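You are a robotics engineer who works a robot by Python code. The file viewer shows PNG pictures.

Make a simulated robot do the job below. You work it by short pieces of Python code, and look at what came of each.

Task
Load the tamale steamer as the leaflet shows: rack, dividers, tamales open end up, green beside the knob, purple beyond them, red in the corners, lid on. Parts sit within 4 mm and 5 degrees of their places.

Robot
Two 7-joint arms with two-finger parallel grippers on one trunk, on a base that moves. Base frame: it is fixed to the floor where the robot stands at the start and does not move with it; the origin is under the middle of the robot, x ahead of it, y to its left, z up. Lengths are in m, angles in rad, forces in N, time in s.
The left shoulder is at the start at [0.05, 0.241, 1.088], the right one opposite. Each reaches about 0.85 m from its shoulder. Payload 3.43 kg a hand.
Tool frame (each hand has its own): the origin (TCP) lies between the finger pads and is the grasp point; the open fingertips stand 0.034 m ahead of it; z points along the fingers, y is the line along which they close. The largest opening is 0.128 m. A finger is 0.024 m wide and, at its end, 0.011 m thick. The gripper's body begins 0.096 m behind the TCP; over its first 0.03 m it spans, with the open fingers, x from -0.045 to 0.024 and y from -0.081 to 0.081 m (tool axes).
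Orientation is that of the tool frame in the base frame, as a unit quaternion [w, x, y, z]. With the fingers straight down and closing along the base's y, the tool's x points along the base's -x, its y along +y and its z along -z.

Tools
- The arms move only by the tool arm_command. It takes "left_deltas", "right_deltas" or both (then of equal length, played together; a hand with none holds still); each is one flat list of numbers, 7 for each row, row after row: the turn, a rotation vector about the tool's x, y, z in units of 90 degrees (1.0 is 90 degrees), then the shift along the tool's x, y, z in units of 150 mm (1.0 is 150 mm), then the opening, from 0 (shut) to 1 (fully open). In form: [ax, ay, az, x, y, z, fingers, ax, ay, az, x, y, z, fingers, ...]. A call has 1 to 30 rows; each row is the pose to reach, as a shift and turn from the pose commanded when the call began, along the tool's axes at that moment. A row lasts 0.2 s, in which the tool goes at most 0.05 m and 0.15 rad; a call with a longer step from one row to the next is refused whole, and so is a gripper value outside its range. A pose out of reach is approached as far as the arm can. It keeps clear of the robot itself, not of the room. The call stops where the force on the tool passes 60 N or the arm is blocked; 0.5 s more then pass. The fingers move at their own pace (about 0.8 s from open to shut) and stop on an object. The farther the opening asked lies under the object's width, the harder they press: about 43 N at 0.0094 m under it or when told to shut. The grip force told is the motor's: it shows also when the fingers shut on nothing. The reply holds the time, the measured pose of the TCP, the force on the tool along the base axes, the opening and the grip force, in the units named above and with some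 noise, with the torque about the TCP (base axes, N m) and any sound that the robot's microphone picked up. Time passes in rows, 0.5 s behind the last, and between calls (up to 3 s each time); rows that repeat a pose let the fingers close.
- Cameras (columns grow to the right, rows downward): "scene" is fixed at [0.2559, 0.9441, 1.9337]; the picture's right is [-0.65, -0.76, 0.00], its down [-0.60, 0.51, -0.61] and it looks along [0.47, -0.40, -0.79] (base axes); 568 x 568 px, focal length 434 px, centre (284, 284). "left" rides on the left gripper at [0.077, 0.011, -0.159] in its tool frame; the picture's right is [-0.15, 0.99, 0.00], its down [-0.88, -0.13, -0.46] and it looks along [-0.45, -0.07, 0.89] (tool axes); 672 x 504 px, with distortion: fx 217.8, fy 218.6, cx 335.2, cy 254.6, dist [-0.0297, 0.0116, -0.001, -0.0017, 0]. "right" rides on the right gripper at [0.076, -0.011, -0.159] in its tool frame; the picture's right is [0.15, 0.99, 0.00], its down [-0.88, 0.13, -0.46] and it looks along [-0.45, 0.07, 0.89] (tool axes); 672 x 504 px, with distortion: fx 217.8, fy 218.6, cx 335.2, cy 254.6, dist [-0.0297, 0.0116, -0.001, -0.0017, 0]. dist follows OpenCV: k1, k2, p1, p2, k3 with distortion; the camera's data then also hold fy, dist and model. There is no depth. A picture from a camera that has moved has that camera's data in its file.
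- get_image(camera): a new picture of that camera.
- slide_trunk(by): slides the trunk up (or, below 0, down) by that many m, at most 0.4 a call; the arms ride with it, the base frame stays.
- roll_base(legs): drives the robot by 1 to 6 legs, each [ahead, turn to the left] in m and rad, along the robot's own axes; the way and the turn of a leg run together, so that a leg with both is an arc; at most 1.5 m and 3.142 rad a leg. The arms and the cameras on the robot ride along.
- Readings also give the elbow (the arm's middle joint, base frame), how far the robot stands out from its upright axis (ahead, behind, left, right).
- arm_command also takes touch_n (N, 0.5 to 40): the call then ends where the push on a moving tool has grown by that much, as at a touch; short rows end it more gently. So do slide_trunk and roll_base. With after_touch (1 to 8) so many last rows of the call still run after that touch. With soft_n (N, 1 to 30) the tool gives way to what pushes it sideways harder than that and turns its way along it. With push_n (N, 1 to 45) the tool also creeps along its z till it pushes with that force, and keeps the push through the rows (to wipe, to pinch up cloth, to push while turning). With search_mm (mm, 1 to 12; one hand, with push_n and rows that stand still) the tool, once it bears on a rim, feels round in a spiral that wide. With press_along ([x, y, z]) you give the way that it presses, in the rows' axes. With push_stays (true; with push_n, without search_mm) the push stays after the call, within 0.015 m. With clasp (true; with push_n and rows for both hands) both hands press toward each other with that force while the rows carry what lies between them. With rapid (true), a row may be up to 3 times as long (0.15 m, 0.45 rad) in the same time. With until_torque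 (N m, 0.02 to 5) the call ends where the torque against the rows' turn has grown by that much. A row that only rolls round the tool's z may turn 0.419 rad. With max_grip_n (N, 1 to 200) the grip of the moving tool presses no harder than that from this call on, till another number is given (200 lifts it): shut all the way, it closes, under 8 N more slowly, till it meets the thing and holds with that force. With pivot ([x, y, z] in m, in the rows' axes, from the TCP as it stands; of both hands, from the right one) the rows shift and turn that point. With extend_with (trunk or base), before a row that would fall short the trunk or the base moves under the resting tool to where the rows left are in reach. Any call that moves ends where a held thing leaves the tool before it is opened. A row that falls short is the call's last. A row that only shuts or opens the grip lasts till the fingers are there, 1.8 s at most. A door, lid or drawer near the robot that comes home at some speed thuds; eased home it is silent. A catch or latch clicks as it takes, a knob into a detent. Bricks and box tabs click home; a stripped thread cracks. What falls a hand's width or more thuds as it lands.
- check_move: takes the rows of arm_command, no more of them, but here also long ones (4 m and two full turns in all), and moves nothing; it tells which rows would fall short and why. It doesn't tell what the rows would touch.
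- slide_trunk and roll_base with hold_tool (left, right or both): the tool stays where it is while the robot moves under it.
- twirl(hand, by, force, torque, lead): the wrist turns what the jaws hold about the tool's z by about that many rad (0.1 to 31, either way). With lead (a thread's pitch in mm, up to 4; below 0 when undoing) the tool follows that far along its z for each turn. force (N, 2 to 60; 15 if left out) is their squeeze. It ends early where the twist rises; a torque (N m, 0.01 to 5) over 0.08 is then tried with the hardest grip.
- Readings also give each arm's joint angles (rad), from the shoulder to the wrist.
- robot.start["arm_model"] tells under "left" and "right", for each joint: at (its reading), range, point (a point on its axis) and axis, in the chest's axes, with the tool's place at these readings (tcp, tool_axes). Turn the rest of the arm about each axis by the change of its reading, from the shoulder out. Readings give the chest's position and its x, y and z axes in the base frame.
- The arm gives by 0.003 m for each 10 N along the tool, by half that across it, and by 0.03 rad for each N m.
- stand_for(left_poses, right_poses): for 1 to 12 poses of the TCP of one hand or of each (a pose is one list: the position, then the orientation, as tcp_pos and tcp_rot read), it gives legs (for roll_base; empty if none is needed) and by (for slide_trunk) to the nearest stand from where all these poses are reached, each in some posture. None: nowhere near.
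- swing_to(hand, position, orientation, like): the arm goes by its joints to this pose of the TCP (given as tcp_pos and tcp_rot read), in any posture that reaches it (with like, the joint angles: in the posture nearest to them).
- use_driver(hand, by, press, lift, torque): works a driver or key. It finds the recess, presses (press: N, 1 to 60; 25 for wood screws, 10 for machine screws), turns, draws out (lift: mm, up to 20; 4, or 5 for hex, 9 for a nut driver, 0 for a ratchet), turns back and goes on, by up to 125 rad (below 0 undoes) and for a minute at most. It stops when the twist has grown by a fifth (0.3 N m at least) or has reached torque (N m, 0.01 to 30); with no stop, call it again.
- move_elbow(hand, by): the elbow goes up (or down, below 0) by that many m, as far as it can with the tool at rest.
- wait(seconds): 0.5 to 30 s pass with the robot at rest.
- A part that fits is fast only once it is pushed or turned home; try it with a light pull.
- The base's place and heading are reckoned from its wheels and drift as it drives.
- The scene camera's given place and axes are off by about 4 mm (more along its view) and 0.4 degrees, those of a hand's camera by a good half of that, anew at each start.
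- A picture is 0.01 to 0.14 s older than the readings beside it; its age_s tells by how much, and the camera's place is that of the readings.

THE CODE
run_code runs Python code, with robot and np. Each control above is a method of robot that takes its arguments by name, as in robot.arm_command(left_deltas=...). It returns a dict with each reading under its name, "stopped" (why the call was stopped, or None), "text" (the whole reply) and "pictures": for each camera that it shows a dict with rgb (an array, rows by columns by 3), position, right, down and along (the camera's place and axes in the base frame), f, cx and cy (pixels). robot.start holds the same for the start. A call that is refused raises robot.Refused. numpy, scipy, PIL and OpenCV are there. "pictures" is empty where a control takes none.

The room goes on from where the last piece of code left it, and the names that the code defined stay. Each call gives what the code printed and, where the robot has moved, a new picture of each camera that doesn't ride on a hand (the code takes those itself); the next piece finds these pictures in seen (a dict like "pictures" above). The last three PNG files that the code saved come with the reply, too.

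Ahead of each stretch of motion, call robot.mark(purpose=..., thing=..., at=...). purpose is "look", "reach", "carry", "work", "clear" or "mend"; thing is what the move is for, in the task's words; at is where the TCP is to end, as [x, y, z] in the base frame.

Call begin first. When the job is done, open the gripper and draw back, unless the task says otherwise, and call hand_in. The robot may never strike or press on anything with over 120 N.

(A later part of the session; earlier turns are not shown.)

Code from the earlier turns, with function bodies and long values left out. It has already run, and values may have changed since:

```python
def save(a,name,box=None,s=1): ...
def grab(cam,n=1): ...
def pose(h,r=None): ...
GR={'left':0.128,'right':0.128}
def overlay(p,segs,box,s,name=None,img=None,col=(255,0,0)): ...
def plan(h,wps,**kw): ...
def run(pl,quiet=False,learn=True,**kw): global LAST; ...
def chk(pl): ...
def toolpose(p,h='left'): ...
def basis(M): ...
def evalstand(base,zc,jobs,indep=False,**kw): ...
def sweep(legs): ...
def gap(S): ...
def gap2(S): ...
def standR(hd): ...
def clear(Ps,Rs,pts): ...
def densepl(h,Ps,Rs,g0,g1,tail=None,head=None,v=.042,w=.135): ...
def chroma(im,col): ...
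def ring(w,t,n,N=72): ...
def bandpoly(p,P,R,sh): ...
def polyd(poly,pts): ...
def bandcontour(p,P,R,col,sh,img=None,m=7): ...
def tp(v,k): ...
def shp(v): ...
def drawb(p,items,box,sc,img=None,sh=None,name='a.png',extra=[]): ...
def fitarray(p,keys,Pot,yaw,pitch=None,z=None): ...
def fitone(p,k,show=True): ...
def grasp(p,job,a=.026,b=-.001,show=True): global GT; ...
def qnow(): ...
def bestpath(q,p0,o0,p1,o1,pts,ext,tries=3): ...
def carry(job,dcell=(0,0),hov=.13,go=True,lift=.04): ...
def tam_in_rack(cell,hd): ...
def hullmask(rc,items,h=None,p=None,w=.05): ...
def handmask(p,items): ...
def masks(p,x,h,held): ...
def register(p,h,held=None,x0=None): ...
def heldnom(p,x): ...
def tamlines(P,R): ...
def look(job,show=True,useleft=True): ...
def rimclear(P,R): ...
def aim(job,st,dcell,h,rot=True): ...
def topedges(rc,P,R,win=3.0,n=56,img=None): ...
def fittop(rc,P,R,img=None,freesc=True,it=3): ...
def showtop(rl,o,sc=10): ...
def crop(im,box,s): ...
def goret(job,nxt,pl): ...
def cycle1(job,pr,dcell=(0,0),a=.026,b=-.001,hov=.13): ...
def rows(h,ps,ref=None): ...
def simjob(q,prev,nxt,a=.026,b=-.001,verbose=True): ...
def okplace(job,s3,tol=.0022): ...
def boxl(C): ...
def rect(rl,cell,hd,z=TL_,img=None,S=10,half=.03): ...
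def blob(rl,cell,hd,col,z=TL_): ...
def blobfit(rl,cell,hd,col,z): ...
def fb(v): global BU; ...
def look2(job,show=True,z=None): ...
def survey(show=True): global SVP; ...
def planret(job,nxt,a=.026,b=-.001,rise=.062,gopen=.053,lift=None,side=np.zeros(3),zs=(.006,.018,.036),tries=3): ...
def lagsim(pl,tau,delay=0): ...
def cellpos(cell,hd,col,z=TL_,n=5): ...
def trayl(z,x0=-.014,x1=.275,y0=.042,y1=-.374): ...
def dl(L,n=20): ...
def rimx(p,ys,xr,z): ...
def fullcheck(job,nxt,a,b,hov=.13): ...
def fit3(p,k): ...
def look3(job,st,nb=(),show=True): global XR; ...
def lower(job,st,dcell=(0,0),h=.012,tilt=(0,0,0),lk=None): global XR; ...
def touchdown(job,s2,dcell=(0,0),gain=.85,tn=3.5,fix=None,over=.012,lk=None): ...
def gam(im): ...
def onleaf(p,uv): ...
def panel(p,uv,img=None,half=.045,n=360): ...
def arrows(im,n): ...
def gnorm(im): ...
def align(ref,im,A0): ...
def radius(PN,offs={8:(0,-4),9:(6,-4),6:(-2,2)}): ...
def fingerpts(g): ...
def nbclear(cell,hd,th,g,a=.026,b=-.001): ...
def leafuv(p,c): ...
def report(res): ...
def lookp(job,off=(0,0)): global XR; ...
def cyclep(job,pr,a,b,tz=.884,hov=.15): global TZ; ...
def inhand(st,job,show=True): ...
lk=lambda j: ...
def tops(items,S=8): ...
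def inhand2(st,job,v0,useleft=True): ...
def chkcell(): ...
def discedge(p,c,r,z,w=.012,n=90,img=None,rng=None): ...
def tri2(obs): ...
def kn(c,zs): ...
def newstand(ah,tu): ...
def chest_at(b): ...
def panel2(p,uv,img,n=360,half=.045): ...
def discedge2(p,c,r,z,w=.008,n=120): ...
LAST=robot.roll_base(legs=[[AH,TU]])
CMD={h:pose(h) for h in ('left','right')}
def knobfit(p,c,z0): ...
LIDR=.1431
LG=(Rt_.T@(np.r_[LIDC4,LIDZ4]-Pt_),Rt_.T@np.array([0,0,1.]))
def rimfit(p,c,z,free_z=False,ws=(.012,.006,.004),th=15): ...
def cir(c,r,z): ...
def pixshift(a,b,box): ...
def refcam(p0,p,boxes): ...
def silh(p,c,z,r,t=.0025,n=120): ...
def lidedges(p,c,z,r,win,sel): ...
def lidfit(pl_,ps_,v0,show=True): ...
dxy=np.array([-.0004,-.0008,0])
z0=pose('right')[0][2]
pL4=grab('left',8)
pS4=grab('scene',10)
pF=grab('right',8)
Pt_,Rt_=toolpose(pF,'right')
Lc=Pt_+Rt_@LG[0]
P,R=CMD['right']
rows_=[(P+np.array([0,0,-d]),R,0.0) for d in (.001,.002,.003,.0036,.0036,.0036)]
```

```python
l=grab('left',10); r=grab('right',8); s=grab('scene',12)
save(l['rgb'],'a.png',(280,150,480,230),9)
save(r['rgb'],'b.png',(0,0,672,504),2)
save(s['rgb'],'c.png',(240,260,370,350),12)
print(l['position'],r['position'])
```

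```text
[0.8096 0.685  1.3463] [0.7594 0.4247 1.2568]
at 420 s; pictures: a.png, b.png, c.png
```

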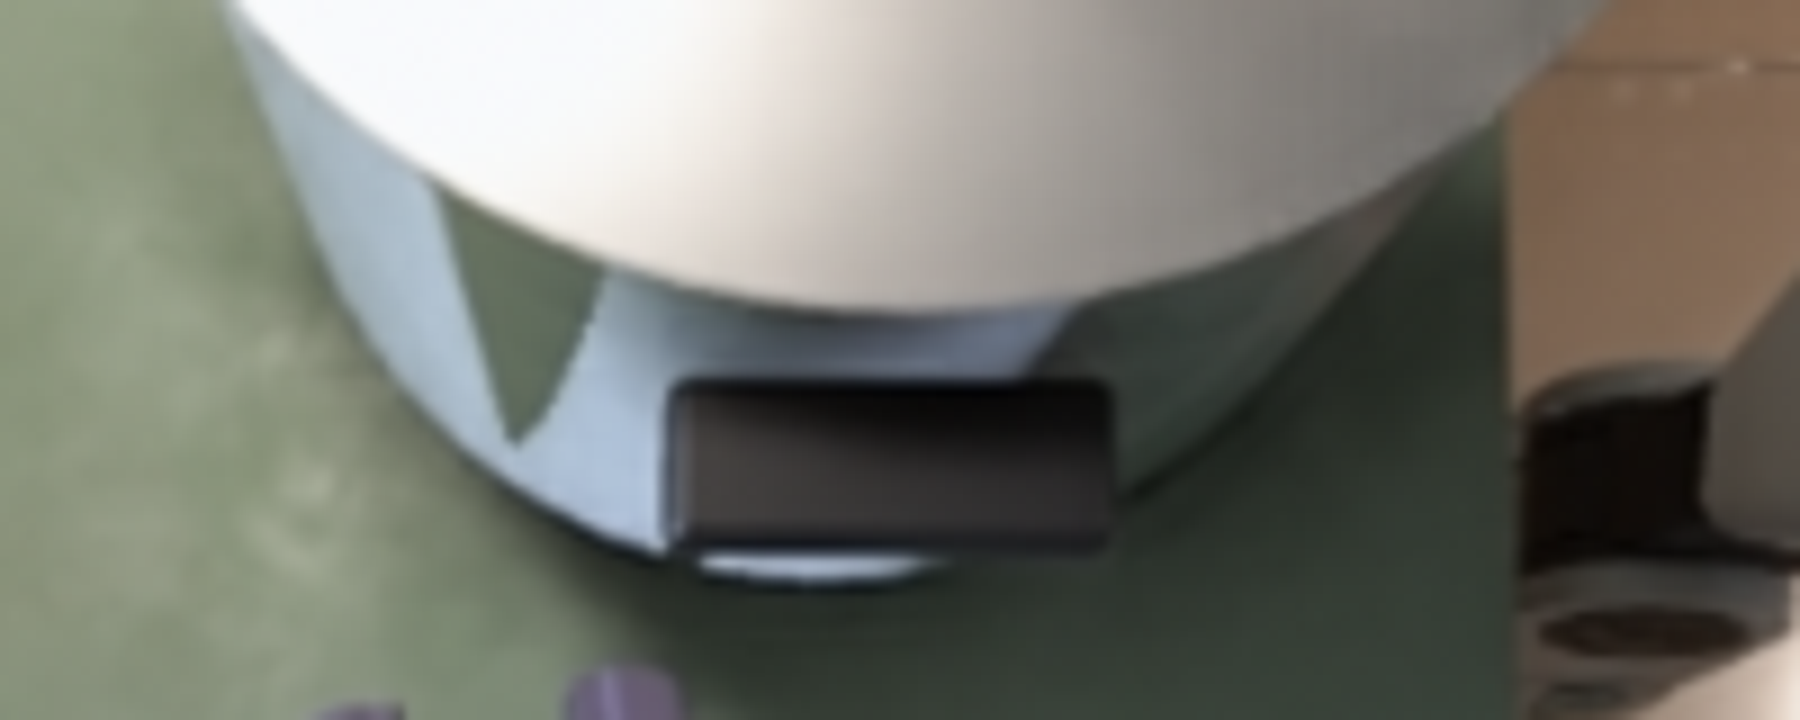

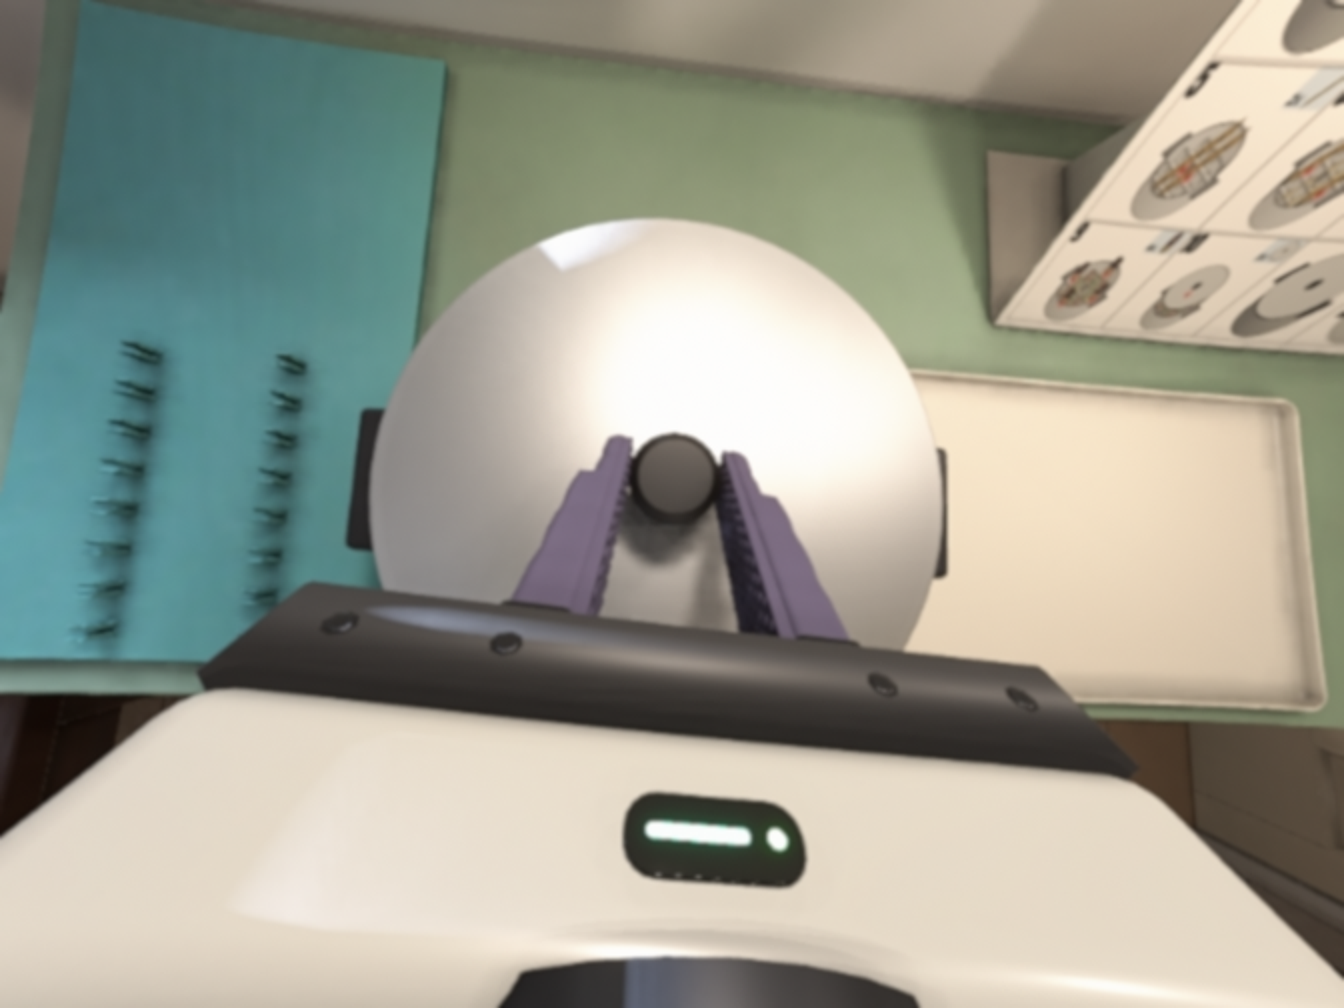

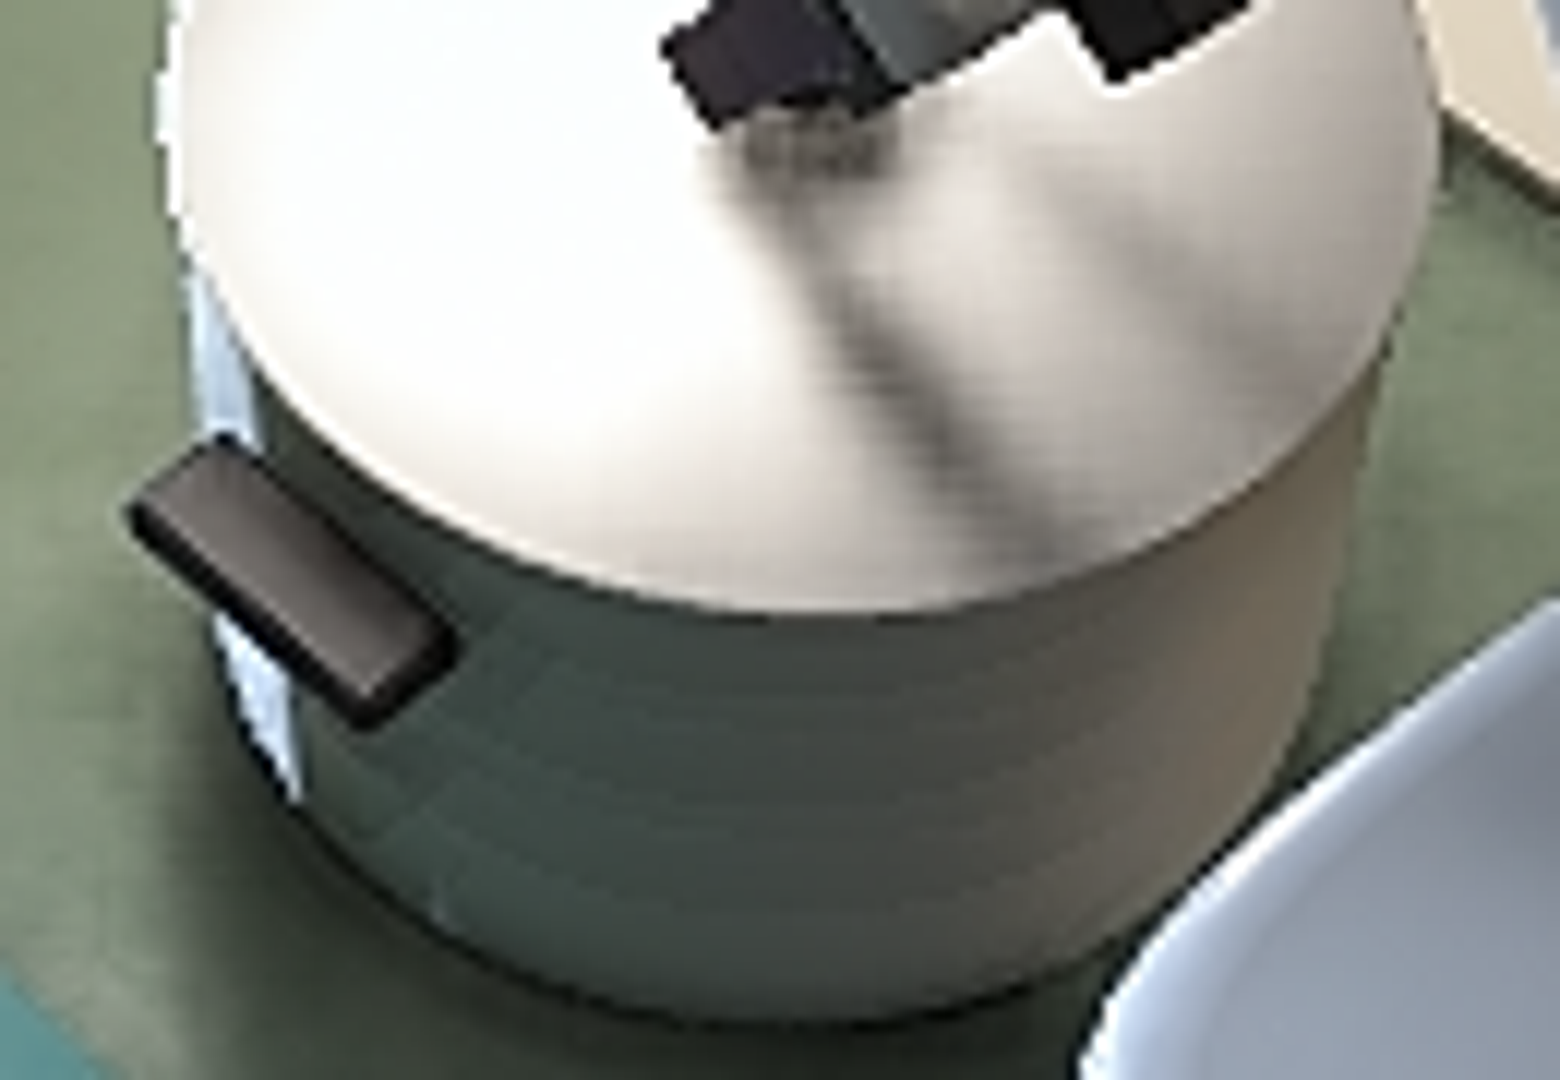

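```python
P,R=CMD['right']
rows_=[(P+np.array([0,0,-d]),R,0.0) for d in (.002,.004,.005,.005)]
run({'right':rows_},learn=False)
v=lidfit(grab('left',8),grab('scene',10),[0,0,.003,.1417],show=False)
print([l for l in LAST['text'].split('\n') if 'sound' in l.lower() or 'heard' in l.lower() or 'click' in l.lower()])
```

```text
t 420.7 stopped:  chest [0.3383, 0.5201, 1.2302]
  right p [0.7789 0.4148 1.0825] F [0.9, -0.8, 12.5] Tq [-0.13, 0.05, -0.08] w 0.0389 gf 42.5 q [ 2.03  0.56 -1.84  2.22 -1.86  1.35  1.69]
  >> stops so far: 1
   err right [ 0.6 -0.6  8.2] mm [ 0.21 -0.63 -0.04] deg; rows 4
  pixel shifts [[-0.38, 0.05], [0.03, 0.0]]
  pixel shifts [[-0.0, 0.01]]
lid vs rim mm: dx -0.4 dy -0.4 dz 4.1 r 141.4 [83, 98] 0.17
   cam 0 [-0.4 -0.4]
   cam 1 [-0.4 -0.3]
[]
at 421 s; pictures: scene
```

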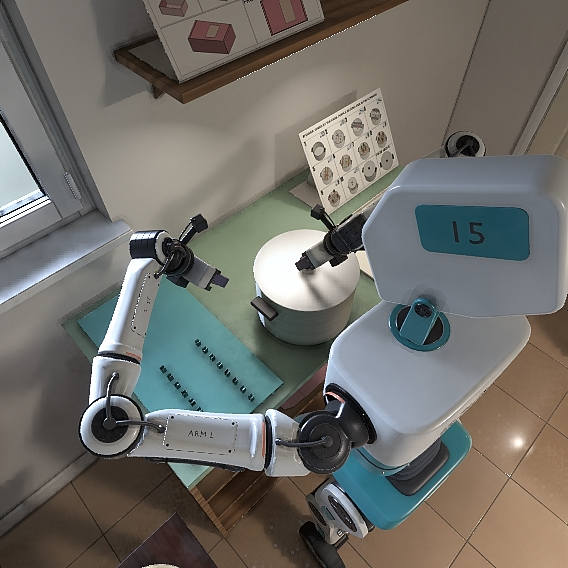

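```python
P,R=CMD['right']
P0=P+np.array([0,0,.0068])   # press taken off
print(P,P0)
Pe=P0+np.array([-.03,-.05,.12])
pl_=[(P+np.array([0,0,.004]),R,0.0),(P0,R,0.0),(P0,R,.066),(P0,R,.066),(P0,R,.066),(P0,R,.066)]
pl2=plan('right',[(P0+np.array([-.006,0,.05]),R,.066,.02),(Pe,R,.066)],v=.15,start=(P0,R))
print(len(pl2),[ (np.round(p[0],3),round(float(p[2]),3)) for p in pl2])
print(chk({'right':pl_+[(p[0],p[1],.066) for p in pl2]}))
```

```text
[0.77831 0.41545 1.0743 ] [0.77831 0.41545 1.0811 ]
4 [(array([0.777, 0.415, 1.095]), 0.018), (array([0.773, 0.415, 1.121]), 0.051), (array([0.758, 0.386, 1.172]), 0.066), (array([0.748, 0.365, 1.201]), 0.066)]
True
at 421 s; pictures: scene
```

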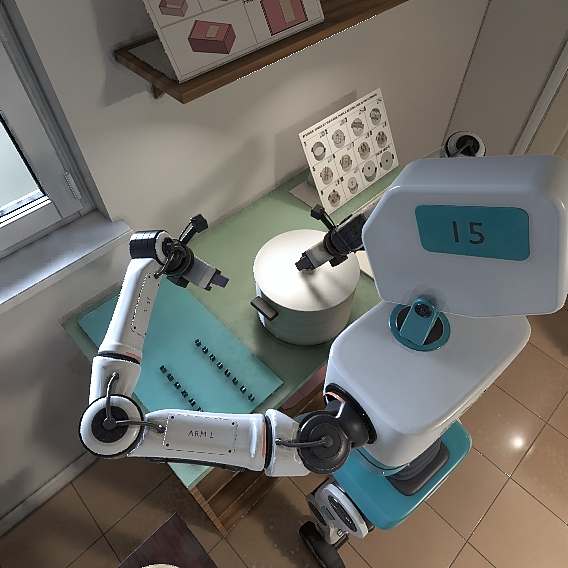

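```python
robot.mark(purpose='clear',thing='lid',at=[float(x) for x in Pe])
g=.070
pl_=[(P+np.array([0,0,.004]),R,0.0),(P0,R,0.0),(P0,R,g),(P0,R,g)]
for d in ([0,0,.006],[-.002,0,.022],[-.006,-.003,.048],[-.013,-.014,.076],[-.021,-.030,.100],[-.027,-.044,.114],[-.03,-.05,.12]):
    pl_.append((P0+np.array(d),R,g))
if chk({'right':pl_}):
    run({'right':pl_},learn=False)
    l=grab('left',10); s=grab('scene',12); r=grab('right',8)
    v=lidfit(l,s,[0,0,.003,.1417])
    save(r['rgb'],'b.png',(0,0,672,504),2)
    print(LAST['text'])
```

```text
t 423.8 stopped:  chest [0.3398, 0.5186, 1.2311]
  right p [0.7482 0.3649 1.2022] F [0.1, -0.3, -0.3] Tq [-0.01, 0.01, 0.0] w 0.0699 gf 0.0 q [ 2.26  0.77 -1.63  2.22 -1.48  1.52  1.43]
  >> stops so far: 1
   err right [-0.1 -0.5  1.1] mm [0.18 0.1  0.07] deg; rows 11
  pixel shifts [[0.0, 0.01], [0.07, -0.05]]
  pixel shifts [[0.03, -0.24]]
lid vs rim mm: dx -0.8 dy -0.2 dz 4.0 r 141.5 [92, 97] 0.16
   cam 0 [-0.7 -0.3]
   cam 1 [-0.8  0.2]
time_s: 423.8
left_tcp_pos: [0.8268, 0.6712, 1.1708]
left_tcp_rot: [0.168, 0.753, -0.601, 0.209]
left_force: [0.2, -0.3, 0.4]
left_torque: [0.01, -0.02, -0.04]
left_grip_width: 0.0163
left_grasp_force: 0.1
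left_joint angles: [1.951, 0.932, -1.627, 1.714, -1.04, 1.312, -0.525]
left_elbow: [0.5896, 0.9884, 1.3049]
right_tcp_pos: [0.7482, 0.3649, 1.2022]
right_tcp_rot: [-0.002, 0.961, -0.003, 0.277]
right_force: [0.1, -0.3, -0.3]
right_torque: [-0.01, 0.01, 0.0]
right_grip_width: 0.0699
right_grasp_force: 0.0
right_joint angles: [2.257, 0.771, -1.634, 2.222, -1.484, 1.522, 1.433]
right_elbow: [0.5624, 0.0703, 1.3792]
right joints allow a turn about the tool's z of: [1.571, -4.363]
trunk travel left (down, up): [-0.402, -0.001]
robot x, y, heading: [0.3378, 0.5184, -0.023]
stands out: [0.539, 0.28, 0.542, 0.503]
chest position: [0.3398, 0.5186, 1.2311]
chest axes: [[0.9997, -0.0225, -0.0001], [0.0225, 0.9997, -0.0001], [0.0001, 0.0001, 1.0]]
stops so far: 1
at 424 s; pictures: scene, a.png, b.png
```

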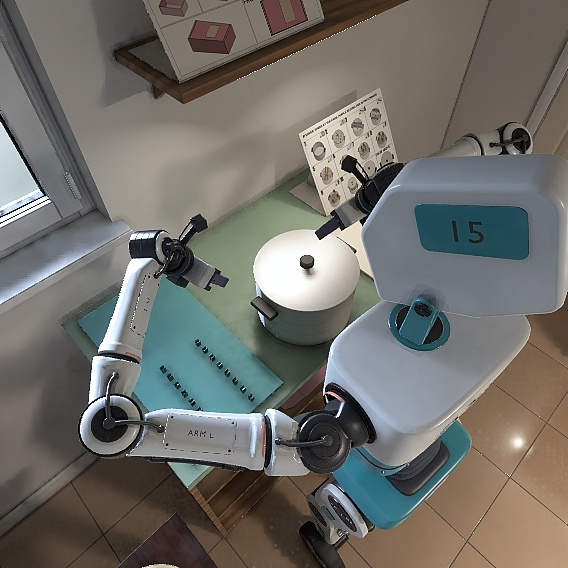

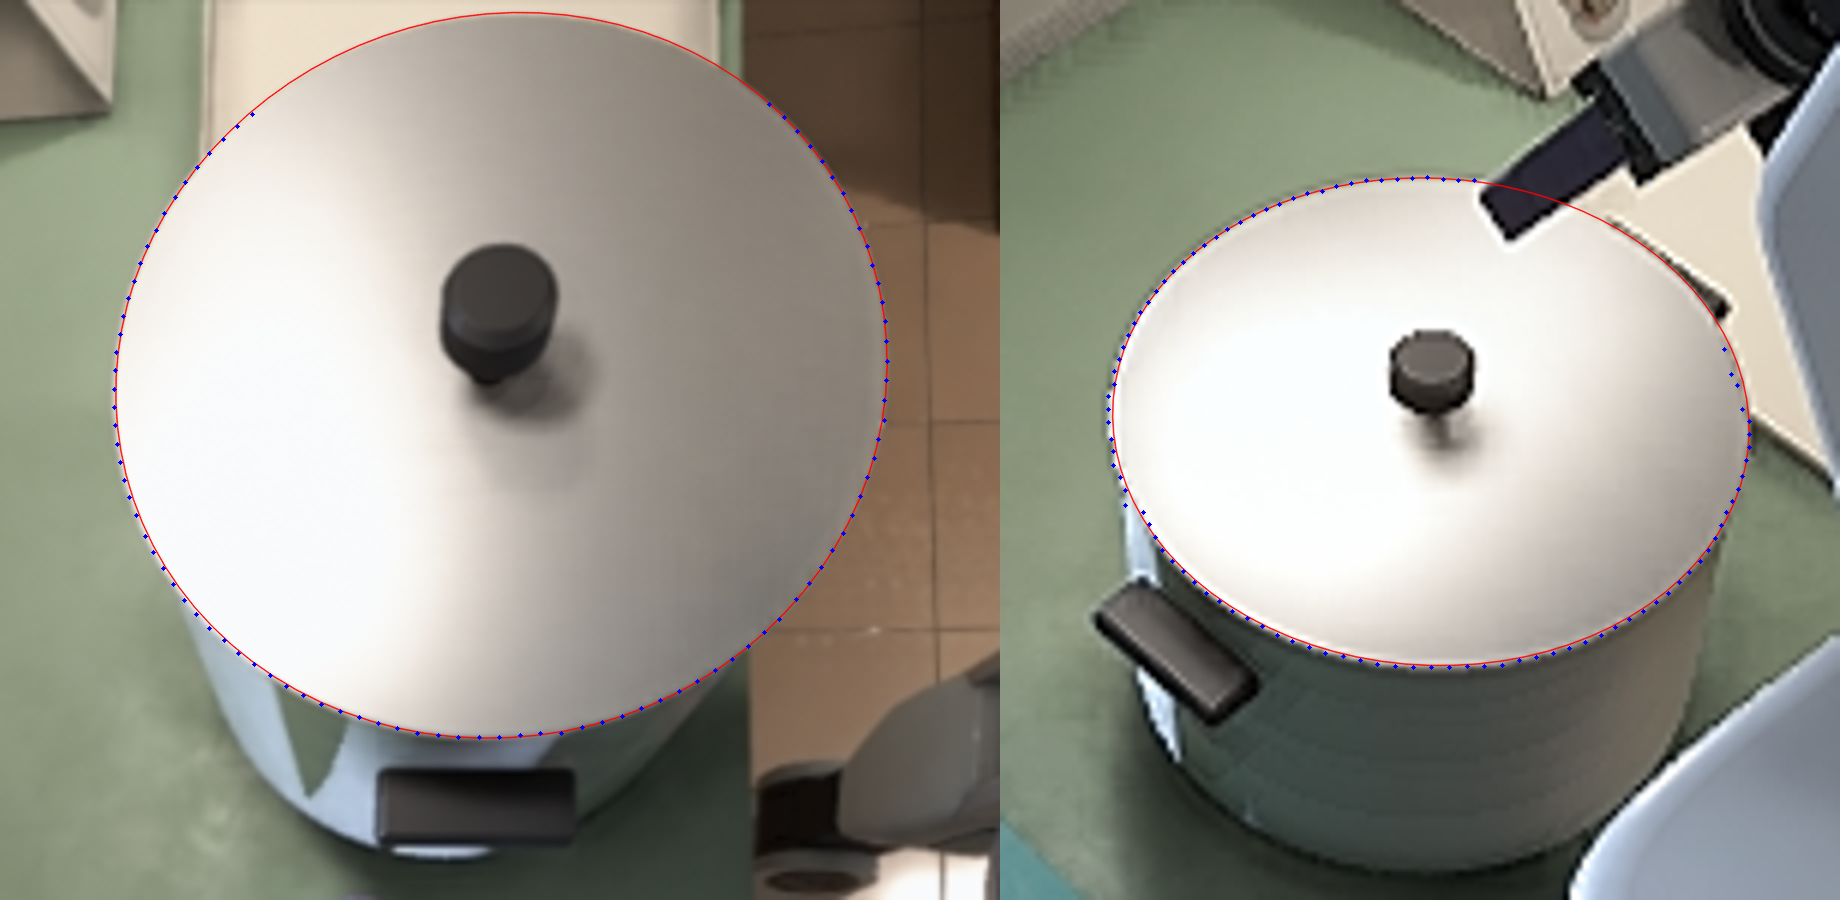

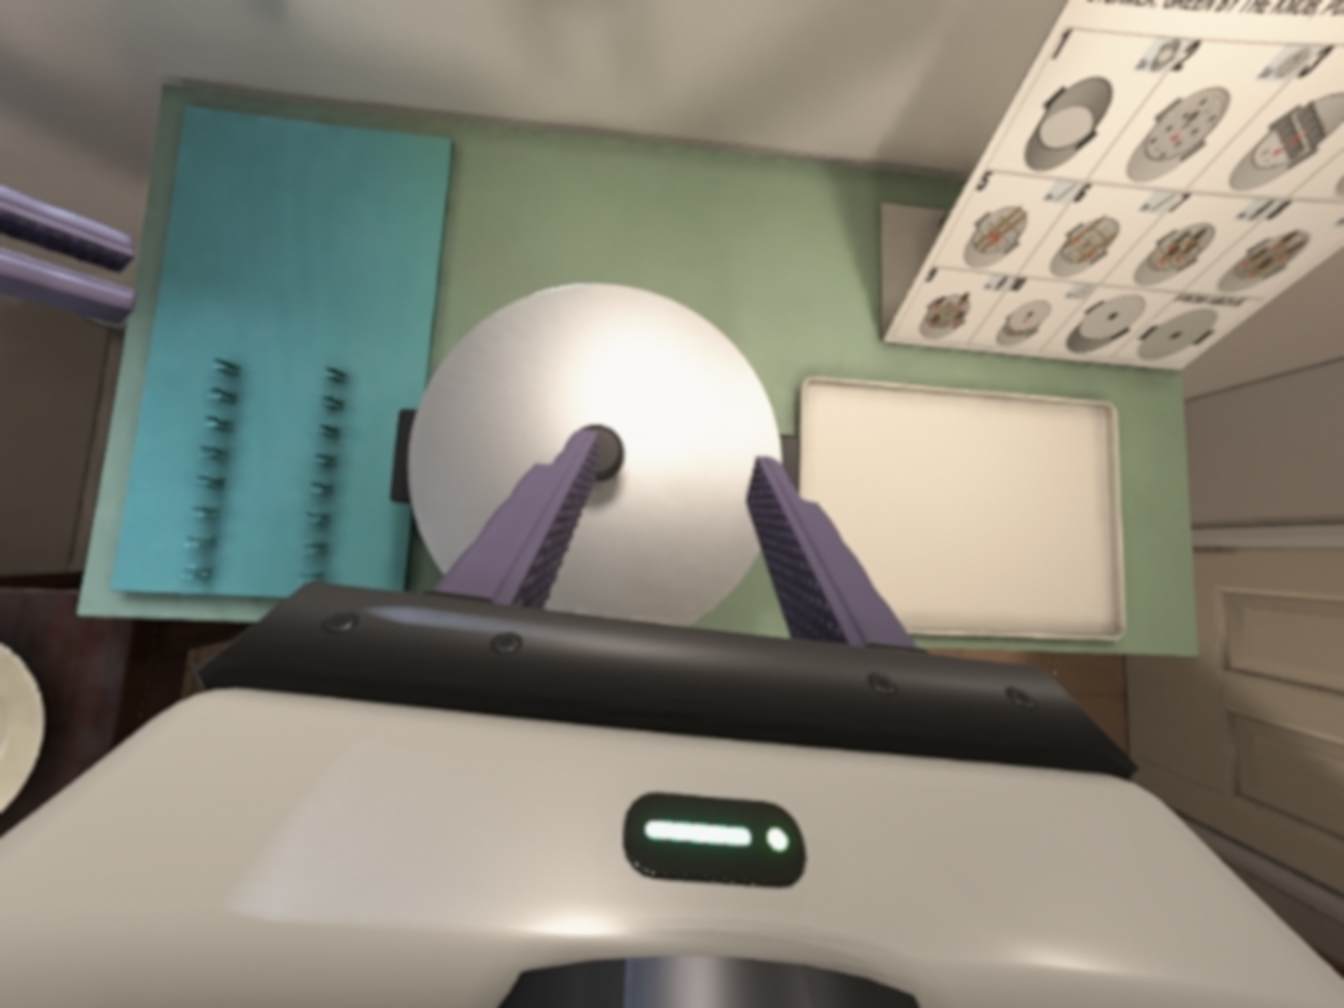

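Request:
hand_in()

```text
Handed in.
```

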